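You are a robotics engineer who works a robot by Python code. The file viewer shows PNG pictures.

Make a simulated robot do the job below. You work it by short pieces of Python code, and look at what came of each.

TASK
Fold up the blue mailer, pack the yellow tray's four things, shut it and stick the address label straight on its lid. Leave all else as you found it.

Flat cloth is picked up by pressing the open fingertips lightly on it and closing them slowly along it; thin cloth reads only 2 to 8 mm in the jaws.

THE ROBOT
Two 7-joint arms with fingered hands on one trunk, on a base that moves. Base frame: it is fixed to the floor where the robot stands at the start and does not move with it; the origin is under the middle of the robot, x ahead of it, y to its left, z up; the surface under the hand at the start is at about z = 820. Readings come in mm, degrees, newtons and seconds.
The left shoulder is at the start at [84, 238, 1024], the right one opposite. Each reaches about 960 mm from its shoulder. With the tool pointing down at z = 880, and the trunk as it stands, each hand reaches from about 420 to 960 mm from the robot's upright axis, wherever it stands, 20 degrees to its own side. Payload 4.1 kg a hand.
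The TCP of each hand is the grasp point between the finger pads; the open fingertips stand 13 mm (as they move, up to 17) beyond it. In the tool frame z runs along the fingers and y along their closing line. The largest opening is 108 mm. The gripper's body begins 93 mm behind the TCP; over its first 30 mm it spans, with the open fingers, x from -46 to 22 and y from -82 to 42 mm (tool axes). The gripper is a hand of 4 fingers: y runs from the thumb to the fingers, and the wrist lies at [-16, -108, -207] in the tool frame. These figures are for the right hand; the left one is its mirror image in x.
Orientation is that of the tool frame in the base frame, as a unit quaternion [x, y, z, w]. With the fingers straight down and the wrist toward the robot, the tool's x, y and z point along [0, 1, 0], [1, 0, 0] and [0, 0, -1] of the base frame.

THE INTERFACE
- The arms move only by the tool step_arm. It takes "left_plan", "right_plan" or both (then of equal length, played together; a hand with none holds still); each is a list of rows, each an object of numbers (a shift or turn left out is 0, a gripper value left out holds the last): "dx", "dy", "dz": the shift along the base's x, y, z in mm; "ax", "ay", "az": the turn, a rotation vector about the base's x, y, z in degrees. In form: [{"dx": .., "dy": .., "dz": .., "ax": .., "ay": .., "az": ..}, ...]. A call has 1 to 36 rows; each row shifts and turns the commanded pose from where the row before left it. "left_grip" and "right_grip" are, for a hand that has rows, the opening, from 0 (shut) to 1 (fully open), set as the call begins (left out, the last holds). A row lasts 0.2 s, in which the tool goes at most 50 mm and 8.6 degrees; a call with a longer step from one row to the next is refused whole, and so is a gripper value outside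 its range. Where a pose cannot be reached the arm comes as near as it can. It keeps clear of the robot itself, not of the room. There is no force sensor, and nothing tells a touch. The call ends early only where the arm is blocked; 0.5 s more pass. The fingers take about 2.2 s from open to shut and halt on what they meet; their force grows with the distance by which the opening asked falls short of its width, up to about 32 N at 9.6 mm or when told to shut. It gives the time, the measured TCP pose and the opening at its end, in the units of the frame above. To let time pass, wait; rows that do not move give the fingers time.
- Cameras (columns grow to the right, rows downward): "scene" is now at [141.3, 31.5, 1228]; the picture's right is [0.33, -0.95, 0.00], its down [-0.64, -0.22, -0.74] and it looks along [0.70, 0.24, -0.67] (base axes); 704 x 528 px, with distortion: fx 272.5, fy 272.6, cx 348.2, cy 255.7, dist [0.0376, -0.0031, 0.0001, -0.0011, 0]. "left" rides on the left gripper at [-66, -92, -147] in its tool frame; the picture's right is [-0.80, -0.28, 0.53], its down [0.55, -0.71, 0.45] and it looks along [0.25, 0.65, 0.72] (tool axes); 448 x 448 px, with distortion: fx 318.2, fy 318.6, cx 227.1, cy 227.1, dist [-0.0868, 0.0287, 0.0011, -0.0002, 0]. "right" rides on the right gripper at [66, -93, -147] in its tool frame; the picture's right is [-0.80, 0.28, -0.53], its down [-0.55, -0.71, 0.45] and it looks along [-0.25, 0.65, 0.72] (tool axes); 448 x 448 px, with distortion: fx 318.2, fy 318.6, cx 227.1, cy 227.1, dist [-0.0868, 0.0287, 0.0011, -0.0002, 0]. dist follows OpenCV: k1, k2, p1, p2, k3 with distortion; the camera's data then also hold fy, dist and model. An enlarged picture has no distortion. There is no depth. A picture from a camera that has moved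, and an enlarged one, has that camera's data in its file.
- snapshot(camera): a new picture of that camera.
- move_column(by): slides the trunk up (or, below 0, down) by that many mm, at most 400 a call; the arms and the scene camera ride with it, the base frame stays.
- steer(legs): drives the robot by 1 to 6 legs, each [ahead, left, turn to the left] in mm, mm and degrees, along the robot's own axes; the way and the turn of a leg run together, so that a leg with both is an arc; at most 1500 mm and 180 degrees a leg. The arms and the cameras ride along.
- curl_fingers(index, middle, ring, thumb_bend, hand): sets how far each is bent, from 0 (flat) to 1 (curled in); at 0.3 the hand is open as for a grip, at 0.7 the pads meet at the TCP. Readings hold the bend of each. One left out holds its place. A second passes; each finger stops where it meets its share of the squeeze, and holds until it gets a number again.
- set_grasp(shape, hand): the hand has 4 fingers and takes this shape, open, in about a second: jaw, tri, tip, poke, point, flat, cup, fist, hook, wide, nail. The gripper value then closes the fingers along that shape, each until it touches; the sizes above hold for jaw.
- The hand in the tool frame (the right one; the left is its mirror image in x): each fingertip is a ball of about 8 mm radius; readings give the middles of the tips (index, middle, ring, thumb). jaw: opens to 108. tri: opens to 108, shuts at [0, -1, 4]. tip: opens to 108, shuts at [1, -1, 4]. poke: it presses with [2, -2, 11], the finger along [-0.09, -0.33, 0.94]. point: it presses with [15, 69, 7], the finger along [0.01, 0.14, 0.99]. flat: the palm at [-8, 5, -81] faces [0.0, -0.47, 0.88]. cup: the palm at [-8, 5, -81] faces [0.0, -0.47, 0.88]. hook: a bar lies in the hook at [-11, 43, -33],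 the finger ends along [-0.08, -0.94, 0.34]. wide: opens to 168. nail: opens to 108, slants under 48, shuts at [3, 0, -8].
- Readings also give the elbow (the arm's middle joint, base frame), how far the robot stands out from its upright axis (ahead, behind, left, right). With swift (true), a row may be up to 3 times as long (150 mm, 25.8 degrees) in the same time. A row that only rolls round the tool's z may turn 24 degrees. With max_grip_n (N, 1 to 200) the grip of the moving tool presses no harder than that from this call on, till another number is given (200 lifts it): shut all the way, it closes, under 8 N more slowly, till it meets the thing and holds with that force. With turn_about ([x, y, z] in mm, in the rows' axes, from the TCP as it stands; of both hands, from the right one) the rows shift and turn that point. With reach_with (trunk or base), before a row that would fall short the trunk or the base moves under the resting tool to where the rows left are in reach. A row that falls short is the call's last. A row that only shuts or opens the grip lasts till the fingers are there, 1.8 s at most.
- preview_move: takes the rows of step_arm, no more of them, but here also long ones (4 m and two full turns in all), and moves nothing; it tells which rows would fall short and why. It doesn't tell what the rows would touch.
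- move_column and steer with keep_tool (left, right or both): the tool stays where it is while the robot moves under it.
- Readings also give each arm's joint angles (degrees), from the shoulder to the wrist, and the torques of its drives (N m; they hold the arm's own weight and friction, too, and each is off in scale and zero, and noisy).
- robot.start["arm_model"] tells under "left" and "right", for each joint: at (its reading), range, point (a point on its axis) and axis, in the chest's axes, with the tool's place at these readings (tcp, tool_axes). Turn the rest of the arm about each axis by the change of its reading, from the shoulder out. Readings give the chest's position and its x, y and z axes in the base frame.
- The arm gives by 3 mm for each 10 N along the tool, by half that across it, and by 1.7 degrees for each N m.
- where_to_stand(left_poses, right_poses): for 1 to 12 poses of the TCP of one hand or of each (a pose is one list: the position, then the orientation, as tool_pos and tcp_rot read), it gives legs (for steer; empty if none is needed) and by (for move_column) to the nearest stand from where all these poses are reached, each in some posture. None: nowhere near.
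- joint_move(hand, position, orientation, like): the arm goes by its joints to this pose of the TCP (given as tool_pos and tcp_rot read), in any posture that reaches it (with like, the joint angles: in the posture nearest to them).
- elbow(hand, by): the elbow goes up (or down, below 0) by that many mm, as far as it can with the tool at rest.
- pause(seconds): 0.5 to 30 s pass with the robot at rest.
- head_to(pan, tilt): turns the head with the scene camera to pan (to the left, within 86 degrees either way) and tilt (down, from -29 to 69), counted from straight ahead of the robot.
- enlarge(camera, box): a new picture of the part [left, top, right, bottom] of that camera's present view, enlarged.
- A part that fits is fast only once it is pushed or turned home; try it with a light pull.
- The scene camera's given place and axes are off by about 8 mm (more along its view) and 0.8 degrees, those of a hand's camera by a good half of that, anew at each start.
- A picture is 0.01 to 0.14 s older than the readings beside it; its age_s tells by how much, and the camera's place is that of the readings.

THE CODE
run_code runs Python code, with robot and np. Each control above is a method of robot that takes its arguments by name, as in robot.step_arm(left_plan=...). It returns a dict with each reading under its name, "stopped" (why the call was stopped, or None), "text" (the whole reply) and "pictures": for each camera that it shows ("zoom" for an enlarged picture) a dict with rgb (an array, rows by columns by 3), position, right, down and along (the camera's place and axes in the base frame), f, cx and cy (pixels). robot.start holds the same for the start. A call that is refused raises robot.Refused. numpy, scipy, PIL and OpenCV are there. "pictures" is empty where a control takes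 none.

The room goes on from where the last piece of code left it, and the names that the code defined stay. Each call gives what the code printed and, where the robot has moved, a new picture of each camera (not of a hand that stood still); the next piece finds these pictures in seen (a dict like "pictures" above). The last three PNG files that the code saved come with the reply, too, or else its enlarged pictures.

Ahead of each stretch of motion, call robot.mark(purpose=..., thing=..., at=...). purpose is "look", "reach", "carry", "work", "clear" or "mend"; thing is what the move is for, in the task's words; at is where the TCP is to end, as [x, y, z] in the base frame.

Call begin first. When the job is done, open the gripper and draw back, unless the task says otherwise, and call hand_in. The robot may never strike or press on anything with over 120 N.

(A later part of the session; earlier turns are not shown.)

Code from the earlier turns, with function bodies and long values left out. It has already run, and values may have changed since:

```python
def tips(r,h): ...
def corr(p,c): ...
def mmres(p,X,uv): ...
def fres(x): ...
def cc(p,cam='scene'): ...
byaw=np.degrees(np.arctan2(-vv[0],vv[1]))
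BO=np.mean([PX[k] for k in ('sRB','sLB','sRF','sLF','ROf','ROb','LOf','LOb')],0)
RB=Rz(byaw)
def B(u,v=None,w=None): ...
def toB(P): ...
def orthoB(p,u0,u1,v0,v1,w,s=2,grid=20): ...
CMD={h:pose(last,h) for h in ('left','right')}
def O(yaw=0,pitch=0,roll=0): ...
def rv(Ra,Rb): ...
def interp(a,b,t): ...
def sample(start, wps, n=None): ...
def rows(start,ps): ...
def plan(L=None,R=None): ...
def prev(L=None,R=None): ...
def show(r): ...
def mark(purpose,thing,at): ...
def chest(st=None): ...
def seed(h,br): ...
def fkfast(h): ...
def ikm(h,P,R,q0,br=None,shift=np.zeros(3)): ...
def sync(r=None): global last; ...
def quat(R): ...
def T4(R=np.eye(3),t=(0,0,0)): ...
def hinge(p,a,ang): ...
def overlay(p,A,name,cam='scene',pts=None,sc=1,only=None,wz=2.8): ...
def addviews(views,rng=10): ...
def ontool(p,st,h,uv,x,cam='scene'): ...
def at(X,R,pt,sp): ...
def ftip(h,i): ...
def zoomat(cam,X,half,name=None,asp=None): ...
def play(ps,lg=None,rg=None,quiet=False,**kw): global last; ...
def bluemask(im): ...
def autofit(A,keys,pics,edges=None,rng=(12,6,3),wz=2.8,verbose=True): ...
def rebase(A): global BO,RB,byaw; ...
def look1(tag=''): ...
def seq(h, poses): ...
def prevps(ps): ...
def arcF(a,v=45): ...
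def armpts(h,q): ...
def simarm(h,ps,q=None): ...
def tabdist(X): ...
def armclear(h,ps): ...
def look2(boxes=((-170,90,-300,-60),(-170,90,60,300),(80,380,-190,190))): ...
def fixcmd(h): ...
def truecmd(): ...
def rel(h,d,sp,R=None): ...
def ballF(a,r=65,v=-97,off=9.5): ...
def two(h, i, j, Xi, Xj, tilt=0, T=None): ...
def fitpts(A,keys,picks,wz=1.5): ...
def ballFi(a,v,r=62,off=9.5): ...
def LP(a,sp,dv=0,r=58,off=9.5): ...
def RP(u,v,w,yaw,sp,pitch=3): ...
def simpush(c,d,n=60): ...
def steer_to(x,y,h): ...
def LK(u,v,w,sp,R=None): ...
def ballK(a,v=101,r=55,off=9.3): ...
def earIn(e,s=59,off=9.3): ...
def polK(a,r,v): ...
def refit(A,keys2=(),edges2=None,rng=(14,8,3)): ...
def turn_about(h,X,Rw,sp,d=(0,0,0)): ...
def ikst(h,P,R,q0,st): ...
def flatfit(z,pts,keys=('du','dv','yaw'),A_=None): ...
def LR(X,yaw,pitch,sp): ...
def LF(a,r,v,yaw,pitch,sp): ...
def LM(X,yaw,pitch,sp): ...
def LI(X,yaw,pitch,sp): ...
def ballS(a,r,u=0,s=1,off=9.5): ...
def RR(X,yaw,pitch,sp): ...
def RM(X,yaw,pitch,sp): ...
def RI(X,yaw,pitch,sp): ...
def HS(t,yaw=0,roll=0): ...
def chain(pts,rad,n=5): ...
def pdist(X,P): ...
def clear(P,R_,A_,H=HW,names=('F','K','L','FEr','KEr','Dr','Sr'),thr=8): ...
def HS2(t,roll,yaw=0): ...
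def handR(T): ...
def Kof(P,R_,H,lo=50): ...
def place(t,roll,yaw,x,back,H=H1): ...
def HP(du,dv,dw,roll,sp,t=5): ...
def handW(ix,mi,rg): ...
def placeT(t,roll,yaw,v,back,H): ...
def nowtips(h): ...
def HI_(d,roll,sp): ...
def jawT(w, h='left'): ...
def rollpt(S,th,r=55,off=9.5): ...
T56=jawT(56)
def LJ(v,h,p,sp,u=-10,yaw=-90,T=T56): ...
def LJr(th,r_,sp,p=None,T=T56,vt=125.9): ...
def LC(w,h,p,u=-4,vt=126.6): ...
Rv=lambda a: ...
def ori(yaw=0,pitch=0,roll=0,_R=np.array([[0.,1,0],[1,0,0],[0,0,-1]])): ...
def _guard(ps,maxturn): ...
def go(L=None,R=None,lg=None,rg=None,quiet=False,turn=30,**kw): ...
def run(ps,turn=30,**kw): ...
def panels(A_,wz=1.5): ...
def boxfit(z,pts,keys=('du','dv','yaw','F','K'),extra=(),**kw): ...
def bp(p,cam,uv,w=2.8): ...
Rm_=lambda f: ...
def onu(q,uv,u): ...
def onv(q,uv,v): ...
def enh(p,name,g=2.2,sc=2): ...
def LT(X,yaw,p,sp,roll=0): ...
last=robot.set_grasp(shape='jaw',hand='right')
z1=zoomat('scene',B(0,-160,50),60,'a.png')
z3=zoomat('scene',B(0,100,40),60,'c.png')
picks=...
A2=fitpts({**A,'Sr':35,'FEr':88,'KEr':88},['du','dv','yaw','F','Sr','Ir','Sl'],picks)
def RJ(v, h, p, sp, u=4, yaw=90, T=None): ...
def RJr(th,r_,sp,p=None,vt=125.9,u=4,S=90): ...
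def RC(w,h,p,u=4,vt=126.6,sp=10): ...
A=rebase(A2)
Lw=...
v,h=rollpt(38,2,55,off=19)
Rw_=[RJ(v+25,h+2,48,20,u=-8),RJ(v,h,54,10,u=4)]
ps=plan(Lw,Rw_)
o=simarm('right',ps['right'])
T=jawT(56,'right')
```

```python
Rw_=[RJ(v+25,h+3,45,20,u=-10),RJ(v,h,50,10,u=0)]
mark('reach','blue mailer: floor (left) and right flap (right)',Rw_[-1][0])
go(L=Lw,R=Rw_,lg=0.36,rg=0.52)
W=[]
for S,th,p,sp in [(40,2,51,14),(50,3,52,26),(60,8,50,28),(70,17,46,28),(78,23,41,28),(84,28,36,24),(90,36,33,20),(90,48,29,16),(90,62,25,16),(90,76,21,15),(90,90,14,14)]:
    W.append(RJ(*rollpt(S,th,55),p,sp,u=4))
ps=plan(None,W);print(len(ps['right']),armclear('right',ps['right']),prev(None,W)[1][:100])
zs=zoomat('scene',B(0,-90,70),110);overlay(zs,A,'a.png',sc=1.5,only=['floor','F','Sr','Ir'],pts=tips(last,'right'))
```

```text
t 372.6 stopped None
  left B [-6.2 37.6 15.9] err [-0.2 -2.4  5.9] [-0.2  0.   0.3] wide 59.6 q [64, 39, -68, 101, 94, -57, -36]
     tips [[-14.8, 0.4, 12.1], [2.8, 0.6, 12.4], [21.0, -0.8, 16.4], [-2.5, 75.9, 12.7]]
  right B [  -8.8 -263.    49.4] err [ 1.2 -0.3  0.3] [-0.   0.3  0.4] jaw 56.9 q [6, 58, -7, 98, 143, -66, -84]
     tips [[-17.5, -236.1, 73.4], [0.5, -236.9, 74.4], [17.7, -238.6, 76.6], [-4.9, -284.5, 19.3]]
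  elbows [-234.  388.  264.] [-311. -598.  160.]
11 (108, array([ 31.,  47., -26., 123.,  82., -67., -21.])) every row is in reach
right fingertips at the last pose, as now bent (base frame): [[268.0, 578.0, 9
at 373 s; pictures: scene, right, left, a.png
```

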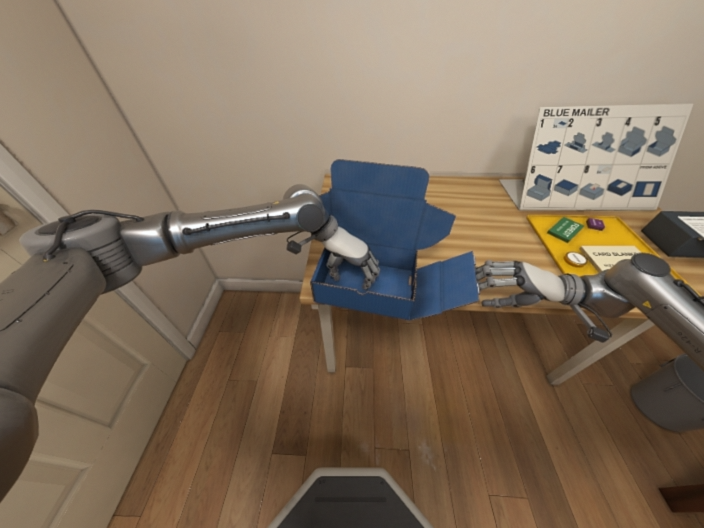

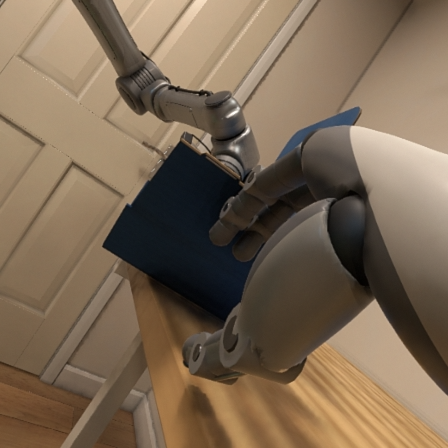

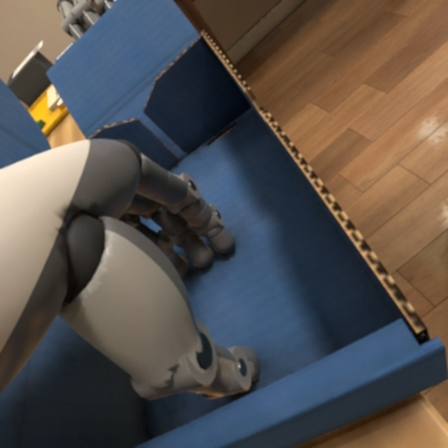

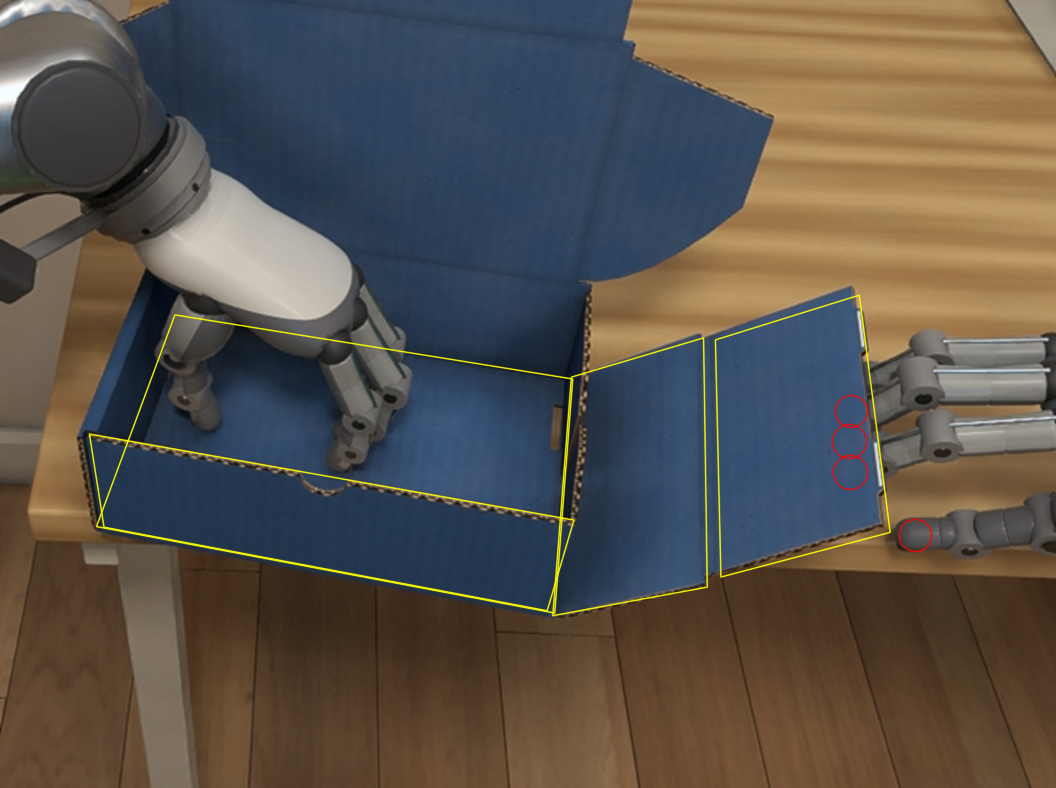

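```python
mark('work','blue mailer: roll the right inner wall over the ears',W[-1][0])
go(R=W,turn=45)
zs=zoomat('scene',B(0,-90,70),80);overlay(zs,{**A,'Sr':90,'Tr':45,'Ir':45},'a.png',sc=1.5,only=['F','Sr','Ir'],pts=tips(last,'right'))
```

```text
t 375.3 stopped None
  left B [-5.  38.6 16.1] err [ 1.  -1.4  6.1] [-0.7 -0.1  0.2] wide 59.3 q [64, 39, -68, 101, 94, -56, -37]
     tips [[-13.7, 1.4, 12.6], [4.7, 0.3, 12.4], [22.1, 0.2, 16.9], [-1.2, 76.8, 12.6]]
  right B [ -6.1 -91.7  88.7] err [-0.1  0.6  0.4] [ 0.   0.1 -0.4] jaw 56.9 q [47, 65, -53, 124, 89, -42, -18]
     tips [[-14.1, -55.3, 94.1], [3.9, -55.6, 94.0], [21.4, -56.8, 97.5], [-2.4, -126.8, 77.0]]
  elbows [-236.  387.  265.] [-154. -549.  280.]
at 375 s; pictures: scene, right, a.png
```

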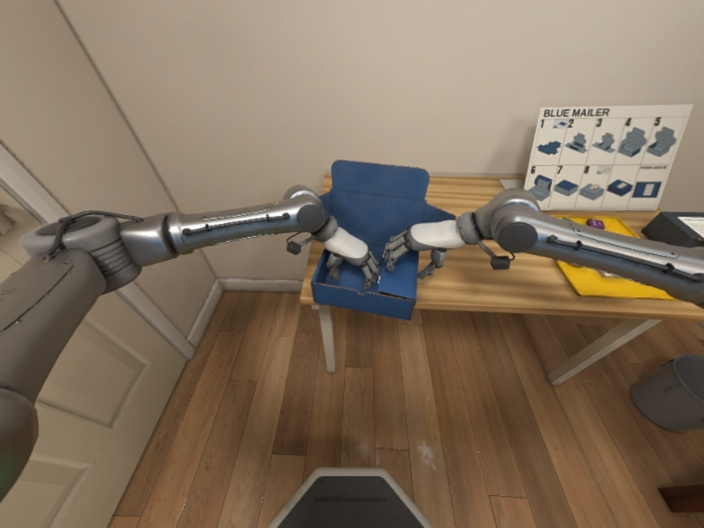

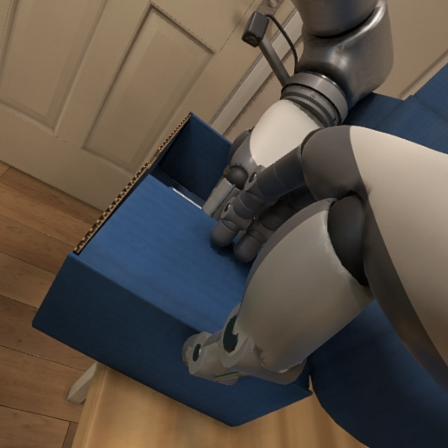

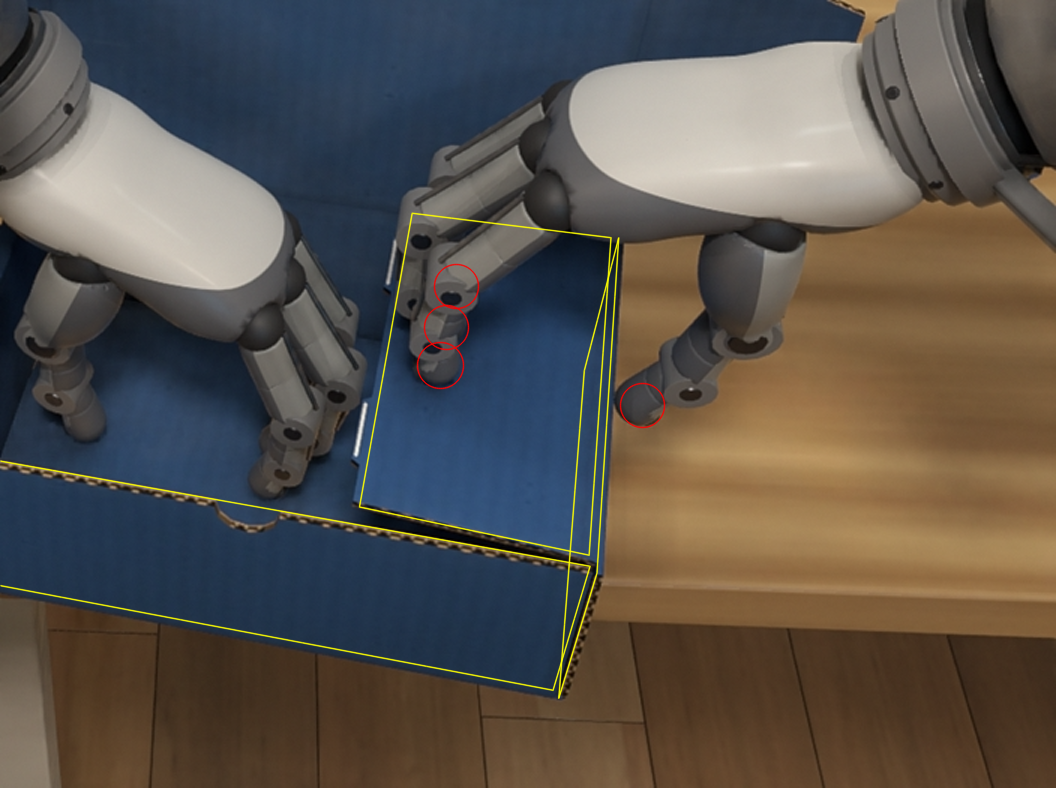

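```python
W=[RJr(105,55,14,vt=124),RJr(120,55,14,vt=123.3)]
mark('work','blue mailer: fold the right inner wall down against the ears',RC(14,20,0,vt=123)[0])
go(R=W,quiet=True);print(toB(tips(last,'right')).round(1).tolist())
P=[RC(w,h,p,vt=123.3) for w,h,p in [(47,56,17),(37,47,13),(27,38,8),(19,31,4),(15,26,1),(15,23,0),(15,21,0)]]
run(seq('right',P),rg=0,max_grip_n=25)
zs=zoomat('scene',B(0,-100,50),50);enh(zs,'a.png',1.5,1.4)
zl=zoomat('left',B(-42,-108,20),45);enh(zl,'b.png',2.2)
```

```text
[[-14.5, -57.3, 64.3], [2.8, -56.0, 63.7], [21.0, -59.3, 67.5], [-2.4, -124.2, 34.1]]
t 378.3 stopped None
  left B [-5.  38.8 16.1] err [ 1.  -1.2  6.1] [-0.2  0.   0.2] wide 61.1 q [64, 39, -69, 101, 94, -56, -36]
     tips [[-13.6, 0.8, 11.8], [4.7, 0.6, 12.1], [22.1, 0.3, 16.6], [-1.2, 77.1, 12.9]]
  right B [  -5.5 -104.5   25.7] err [0.5 2.6 0.7] [ 0.2  0.2 -0.2] jaw 31.1 q [50, 60, -62, 121, 78, -50, -12]
     tips [[-13.5, -82.2, 21.2], [3.7, -81.7, 21.2], [21.5, -79.3, 25.3], [-4.4, -123.1, 23.3]]
  elbows [-235.  387.  265.] [-136. -528.  272.]
at 378 s; pictures: scene, right, a.png, b.png
```

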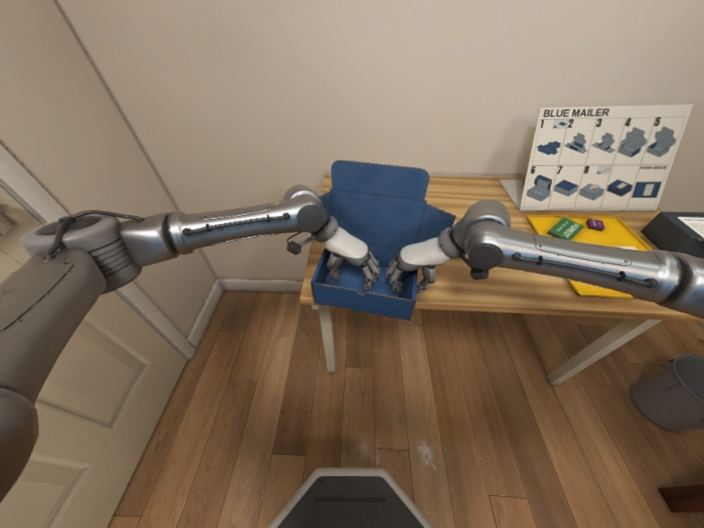

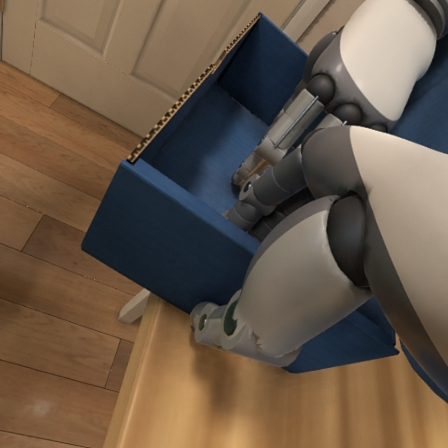

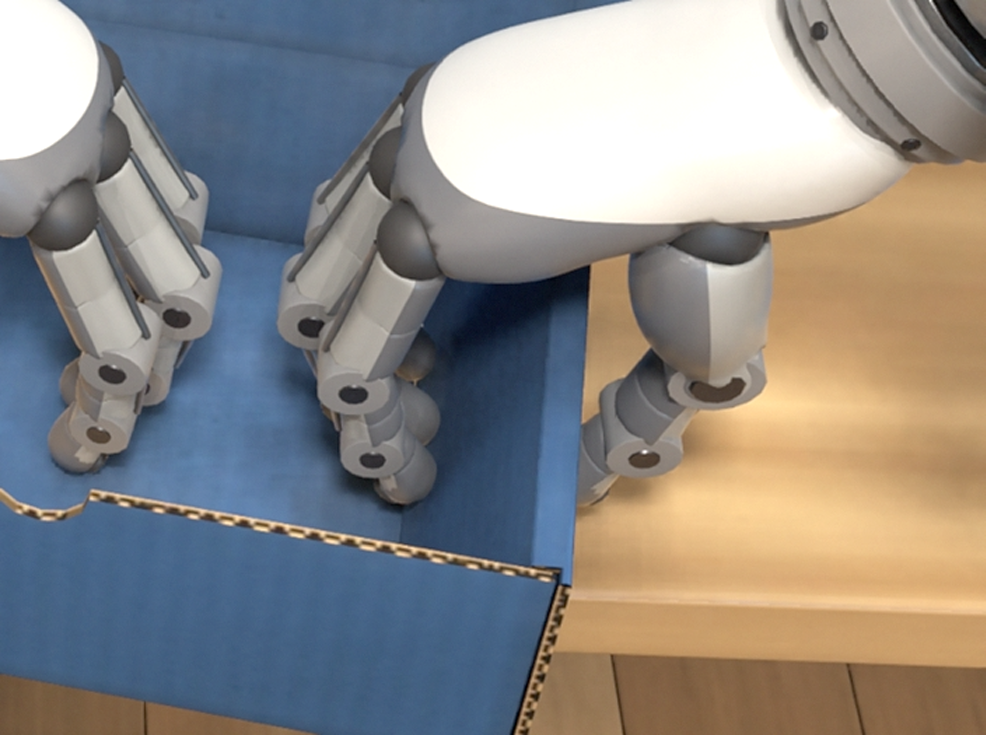

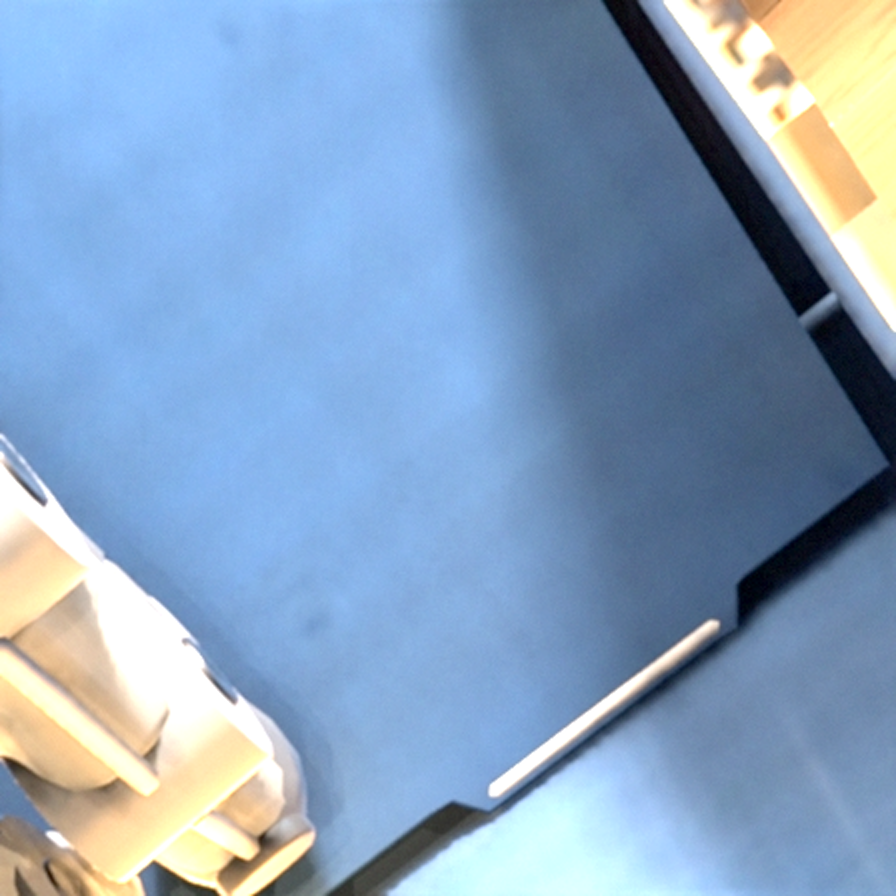

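```python
print(toB(CMD['right'][0]).round(1))
P=[(B(-6,v,h),O(90,0)) for v,h in [(-109,25),(-111,25),(-112.5,25),(-113,25),(-113,25),(-113,25)]]
run(seq('right',P))
zs=zoomat('scene',B(0,-100,50),50);enh(zs,'a.png',1.5,1.4)
zl=zoomat('left',B(-42,-108,10),35);enh(zl,'b.png',2.2)
```

```text
[  -6.  -107.1   25. ]
t 380.0 stopped None
  left B [-4.9 38.3 16.2] err [ 1.1 -1.7  6.2] [-0.5 -0.1  0.3] wide 61.0 q [64, 39, -68, 101, 94, -56, -37]
     tips [[-13.4, 0.3, 12.0], [4.9, 0.1, 12.3], [22.3, -0.1, 16.9], [-1.7, 76.8, 13.7]]
  right B [  -5.  -111.    25.5] err [1.  2.  0.5] [ 0.3  0.2 -0.2] jaw 23.8 q [50, 61, -61, 122, 79, -50, -12]
     tips [[-13.8, -92.8, 21.0], [5.2, -92.5, 22.5], [21.7, -92.2, 25.4], [-4.9, -124.7, 24.1]]
  elbows [-235.  388.  266.] [-143. -529.  272.]
at 381 s; pictures: scene, right, a.png, b.png
```

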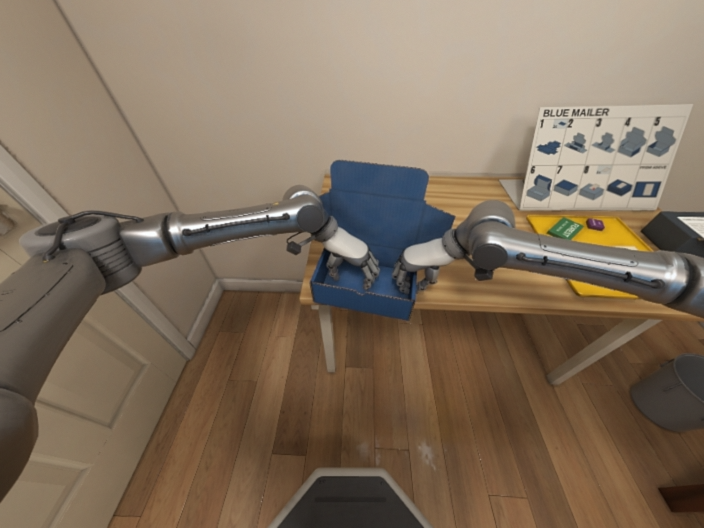

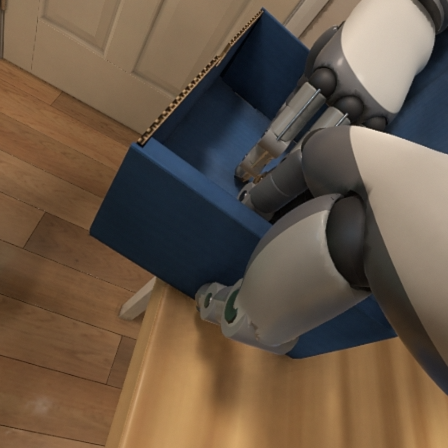

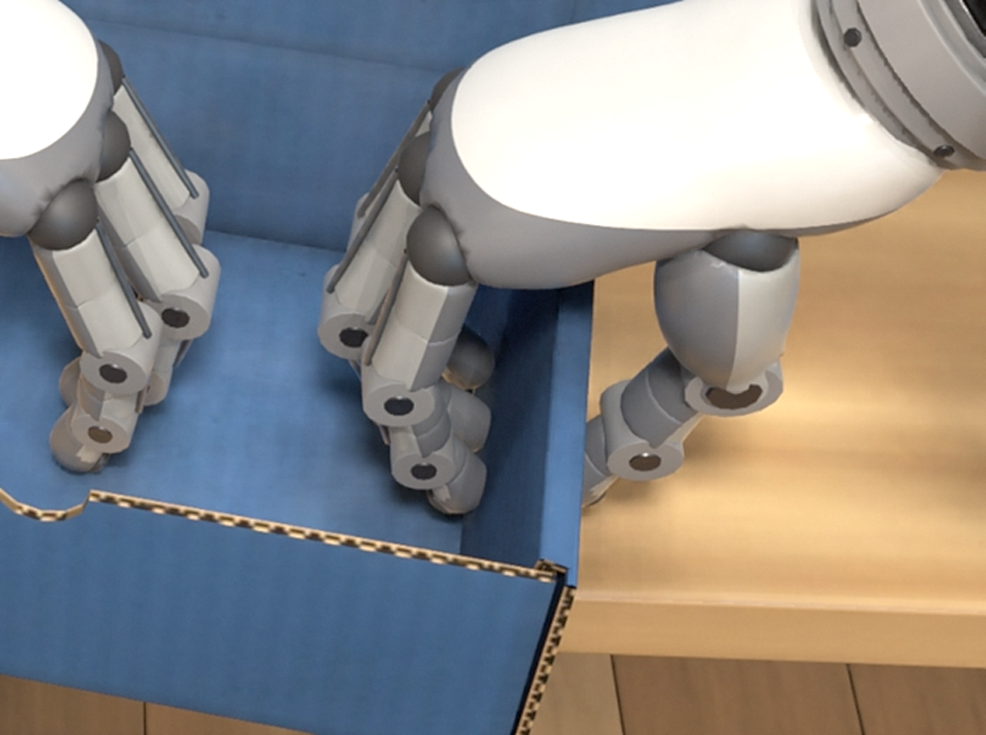

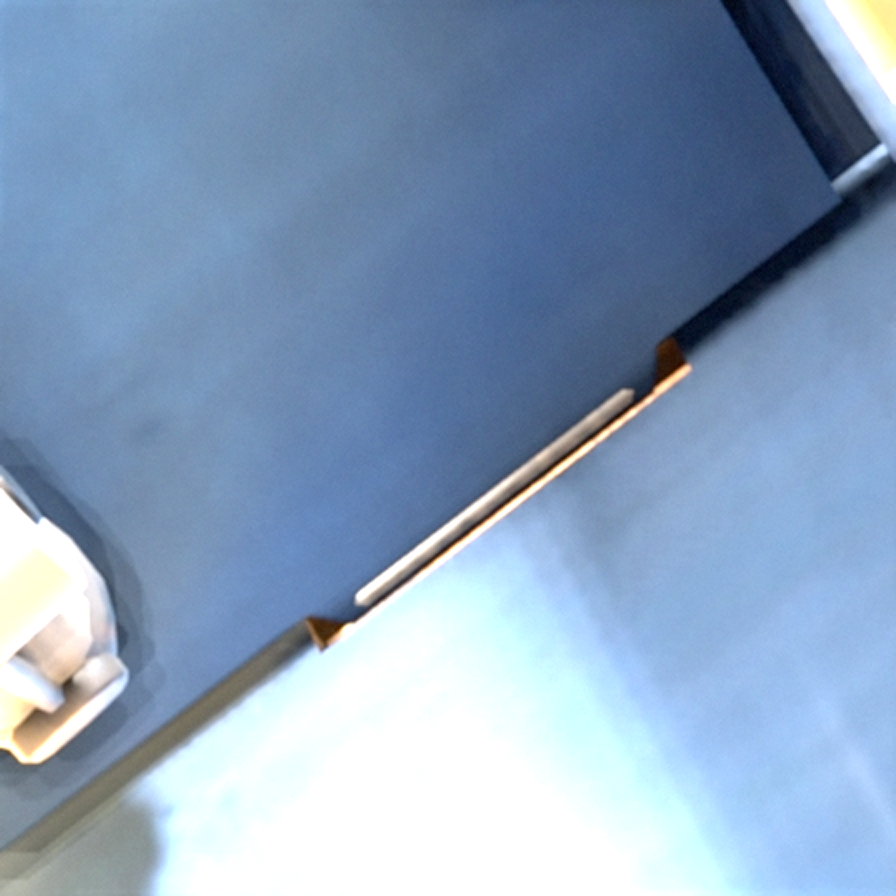

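```python
r=robot.snapshot(camera='left');print([k for k in r if k!='pictures'][:12]);
if 'right_tool_pos' in r: show(r)
zr=zoomat('right',B(-74,-112,80),19);enh(zr,'a.png',2.0)
zs=zoomat('scene',B(-74,-112,78),12);enh(zs,'b.png',1.8,1.3)
```

```text
['stopped', 'text', 'taken']
at 381 s; pictures: a.png, b.png
```

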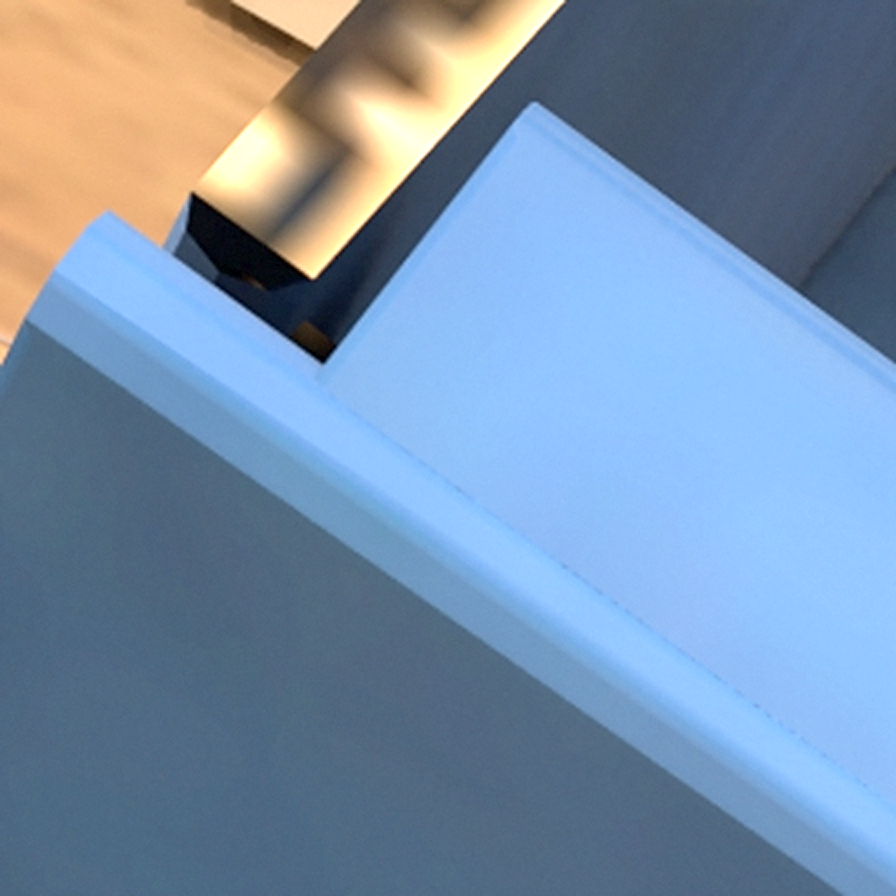

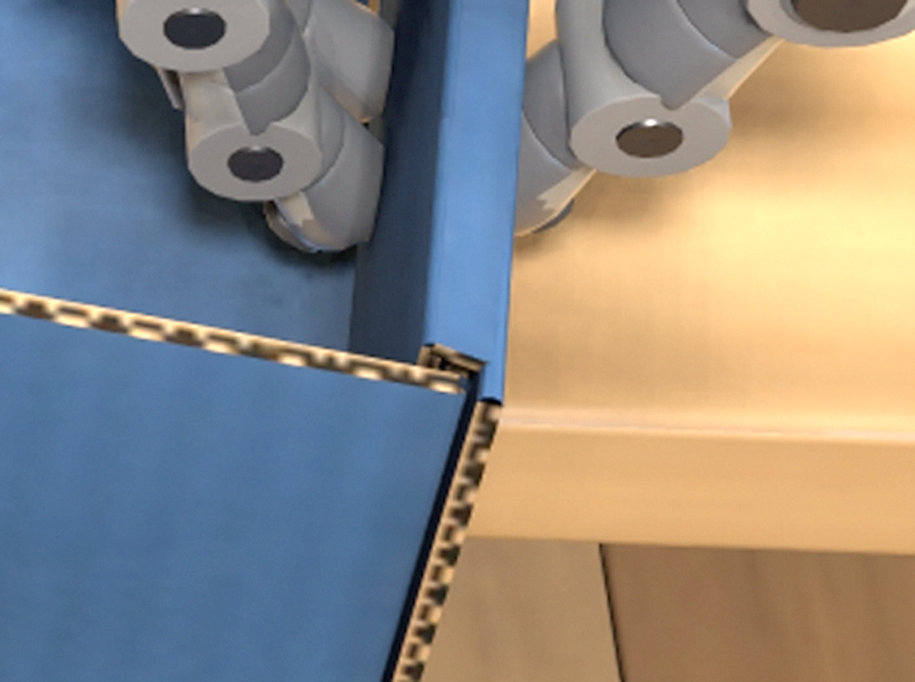

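```python
P=[(B(-6,v,h),O(90,p)) for v,h,p in [(-114,21,0),(-115,16,-1),(-115,12,-2),(-115,9,-3)]]
mark('work','blue mailer: draw the right wall tabs into their slots',P[-1][0])
run(seq('right',P))
zs=zoomat('scene',B(-74,-112,78),12);enh(zs,'a.png',1.8,1.3)
zl=zoomat('left',B(-42,-108,10),35);enh(zl,'b.png',2.2)
```

```text
t 382.0 stopped None
  left B [-5.  39.  15.9] err [ 1.  -1.   5.9] [-0.2 -0.2  0.2] wide 61.0 q [64, 39, -68, 100, 94, -56, -37]
     tips [[-13.0, 0.9, 11.9], [4.7, 0.8, 11.9], [22.1, 0.5, 16.5], [-1.7, 77.5, 13.6]]
  right B [  -4.6 -113.5   22.6] err [ 1.4  1.5 13.6] [ 0.6 -0.3 -0.2] jaw 13.0 q [50, 60, -62, 121, 77, -52, -11]
     tips [[-12.7, -104.3, 19.2], [5.3, -103.2, 19.9], [22.8, -101.5, 23.3], [-5.8, -122.4, 22.4]]
  elbows [-236.  384.  266.] [-134. -521.  270.]
at 382 s; pictures: scene, a.png, b.png
```

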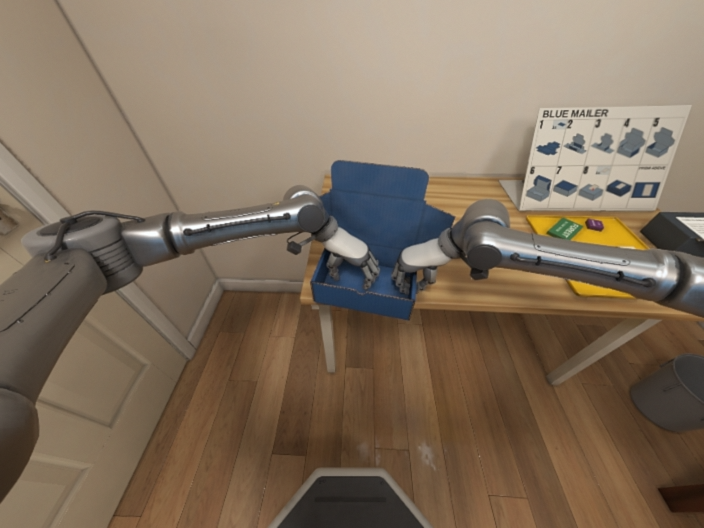

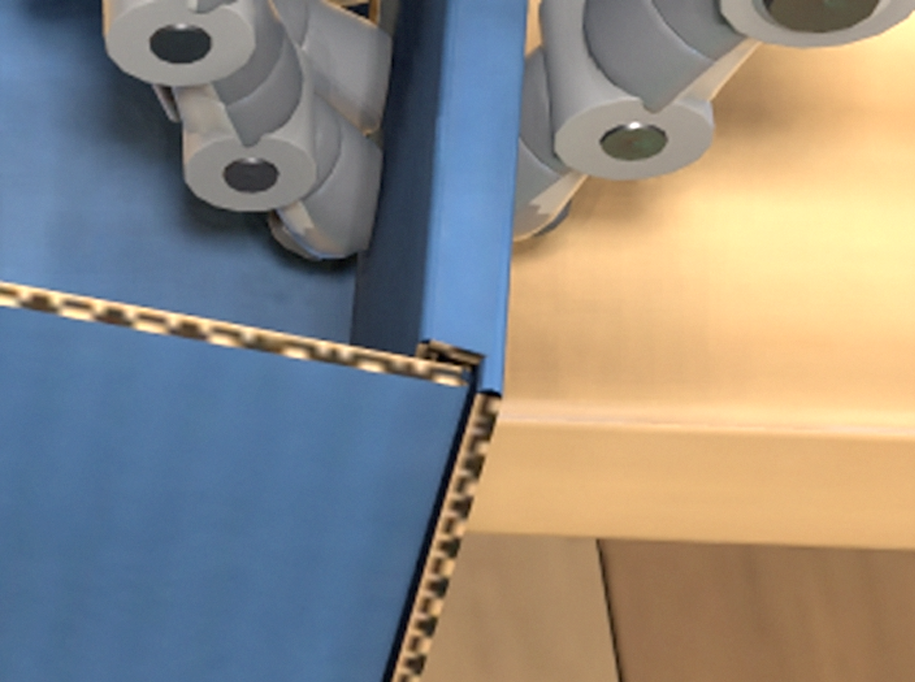

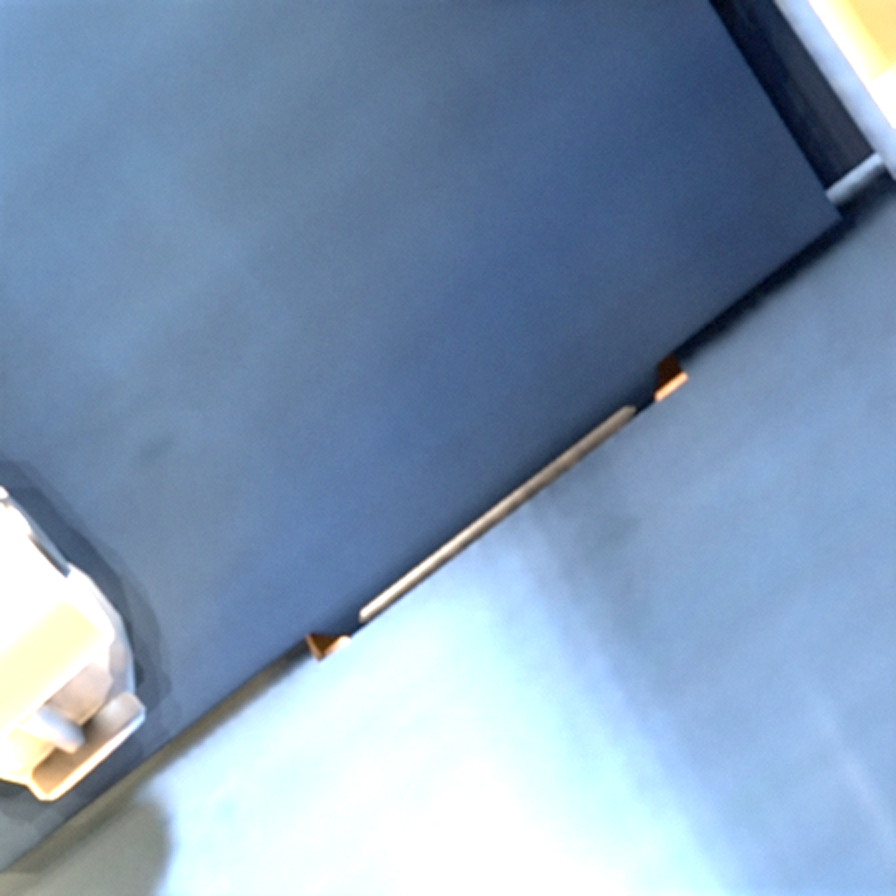

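```python
P=[(B(-6,-114.5,18),O(90,-1.5)),(B(-6,-114,23),O(90,0)),(B(-6,-114,25),O(90,0))]
mark('clear','blue mailer: right wall',P[-1][0])
run(seq('right',P),rg=0.36)
zs=zoomat('scene',B(-74,-112,78),12);enh(zs,'a.png',1.8,1.3)
zl=zoomat('left',B(-42,-108,10),35);enh(zl,'b.png',2.2)
zs=zoomat('scene',B(-74,112,78),12);enh(zs,'c.png',1.8,1.3)
```

```text
t 383.8 stopped None
  left B [-4.4 39.  14.7] err [ 1.6 -1.   4.7] [-0.6 -0.1  0.2] wide 60.5 q [64, 39, -68, 101, 94, -56, -37]
     tips [[-13.5, 1.0, 11.2], [5.3, 0.8, 10.9], [22.7, 0.6, 15.4], [-0.9, 77.7, 12.0]]
  right B [  -6.8 -112.7   25.3] err [-0.8  1.3  0.3] [-0.  -0.1 -0. ] jaw 38.3 q [49, 61, -61, 122, 78, -50, -12]
     tips [[-15.8, -85.7, 21.1], [4.1, -86.4, 21.2], [20.2, -86.3, 25.7], [-4.4, -141.1, 22.8]]
  elbows [-237.  386.  267.] [-139. -530.  274.]
at 384 s; pictures: scene, right, a.png, b.png, c.png
```

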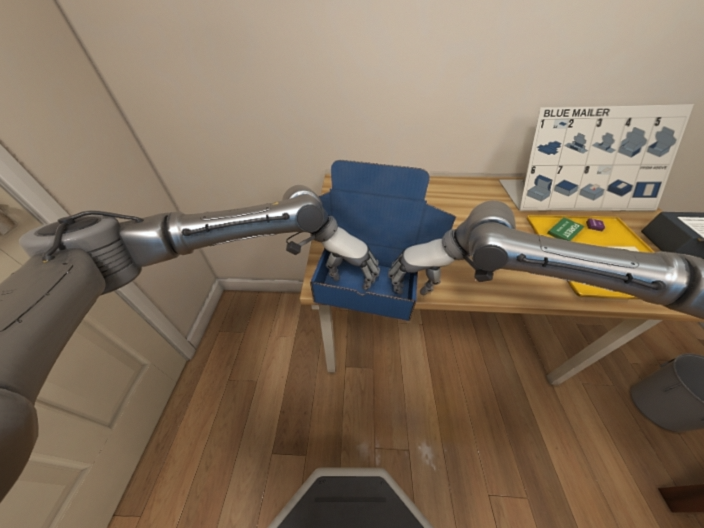

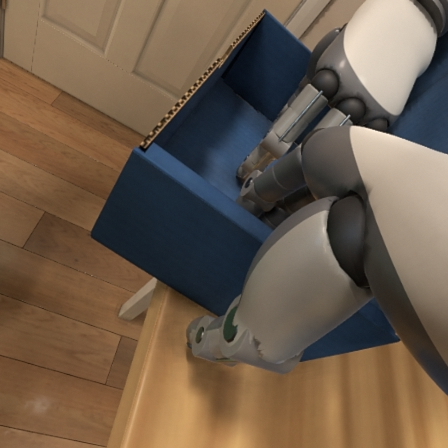

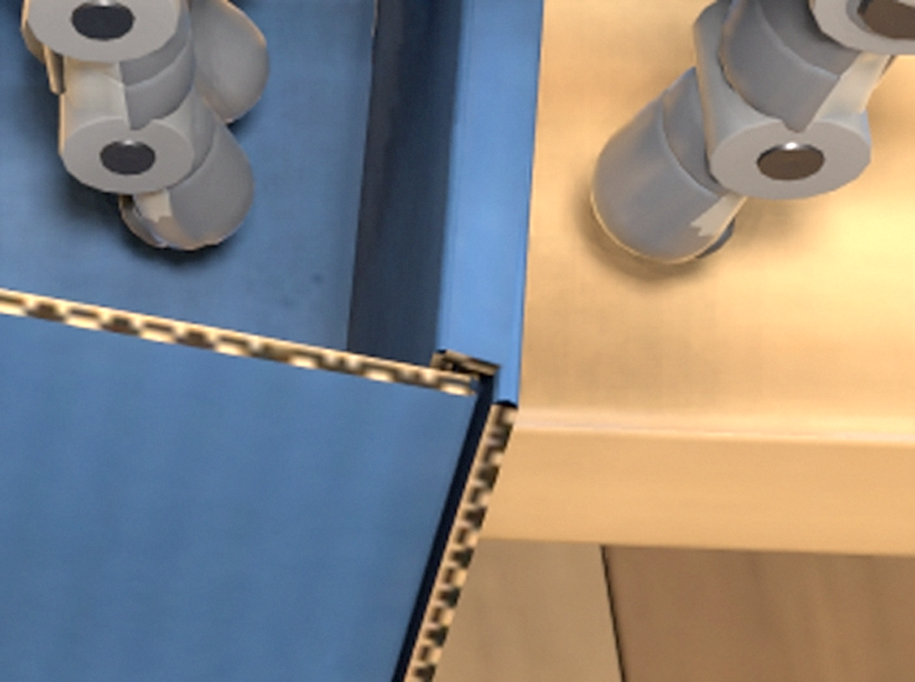

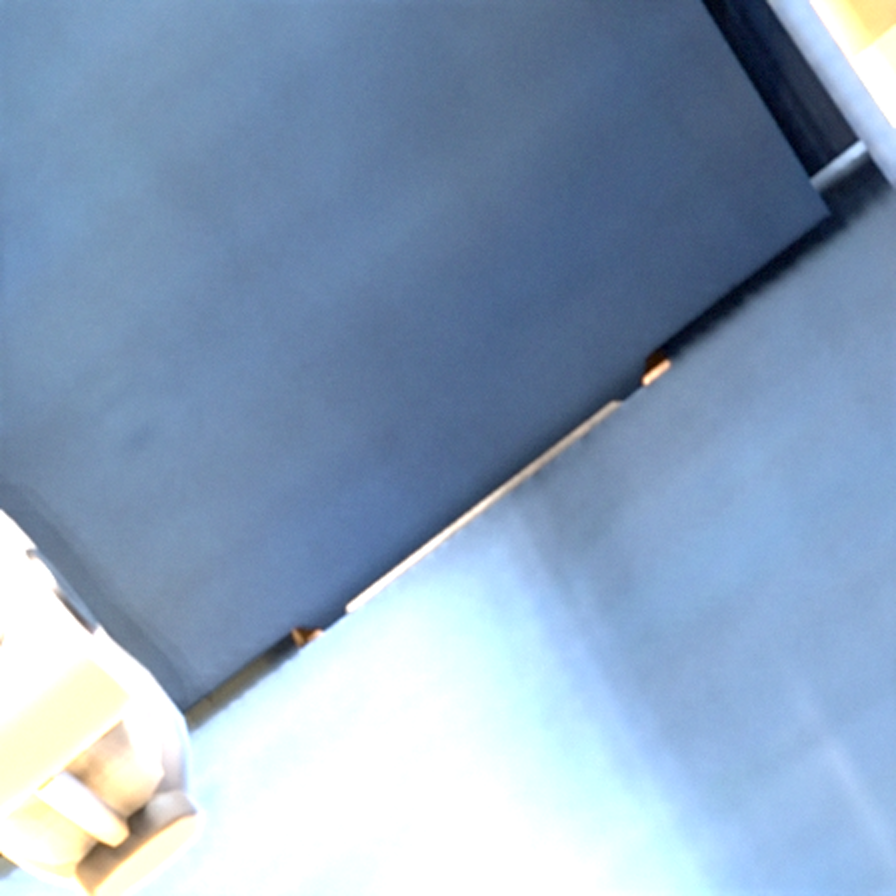

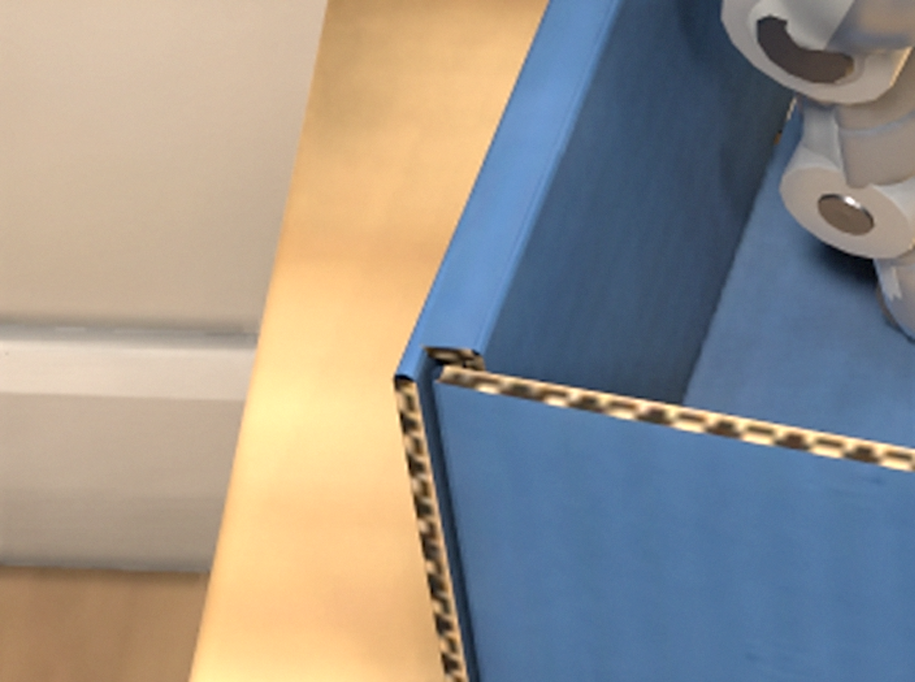

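```python
W=[LT((-6,-114,90),90,0,36),LT((-2,-135,104),90,2,30),LT((4,-192,98),90,5,40)]
mark('reach','blue mailer: top of the right wall',W[-1][0])
go(R=W,rg=0.7,quiet=True)
last=robot.set_grasp(shape='flat',hand='right')
W=[RM((14,-80,84),90,5,24),RM((14,-80,64),90,5,7)]
mark('work','blue mailer: press the right wall tabs home',W[-1][0])
go(R=W)
zs=zoomat('scene',B(0,-100,70),40);enh(zs,'a.png',1.5,1.3)
zl=zoomat('left',B(-42,-108,10),35);enh(zl,'b.png',2.2)
zs=zoomat('scene',B(-74,-112,78),12);enh(zs,'c.png',1.8,1.3)
```

```text
t 387.7 stopped None
  left B [-5.4 39.2 14.7] err [ 0.6 -0.8  4.7] [-0.2 -0.1  0.3] wide 60.7 q [64, 39, -68, 101, 94, -57, -37]
     tips [[-14.4, 1.1, 10.9], [4.4, 1.0, 10.7], [21.8, 0.8, 15.2], [-1.6, 77.5, 11.4]]
  right B [   3.4 -190.6   35.8] err [0.7 2.  2.7] [ 0.4  0.  -0. ] flat 0.1 q [43, 72, -55, 121, 96, -45, -31]
     tips [[-9.6, -87.7, 75.0], [14.5, -78.1, 68.0], [39.2, -86.5, 72.6], [-10.8, -140.3, 70.9]]
  elbows [-235.  387.  265.] [-187. -585.  299.]
at 388 s; pictures: scene, right, a.png, b.png, c.png
```

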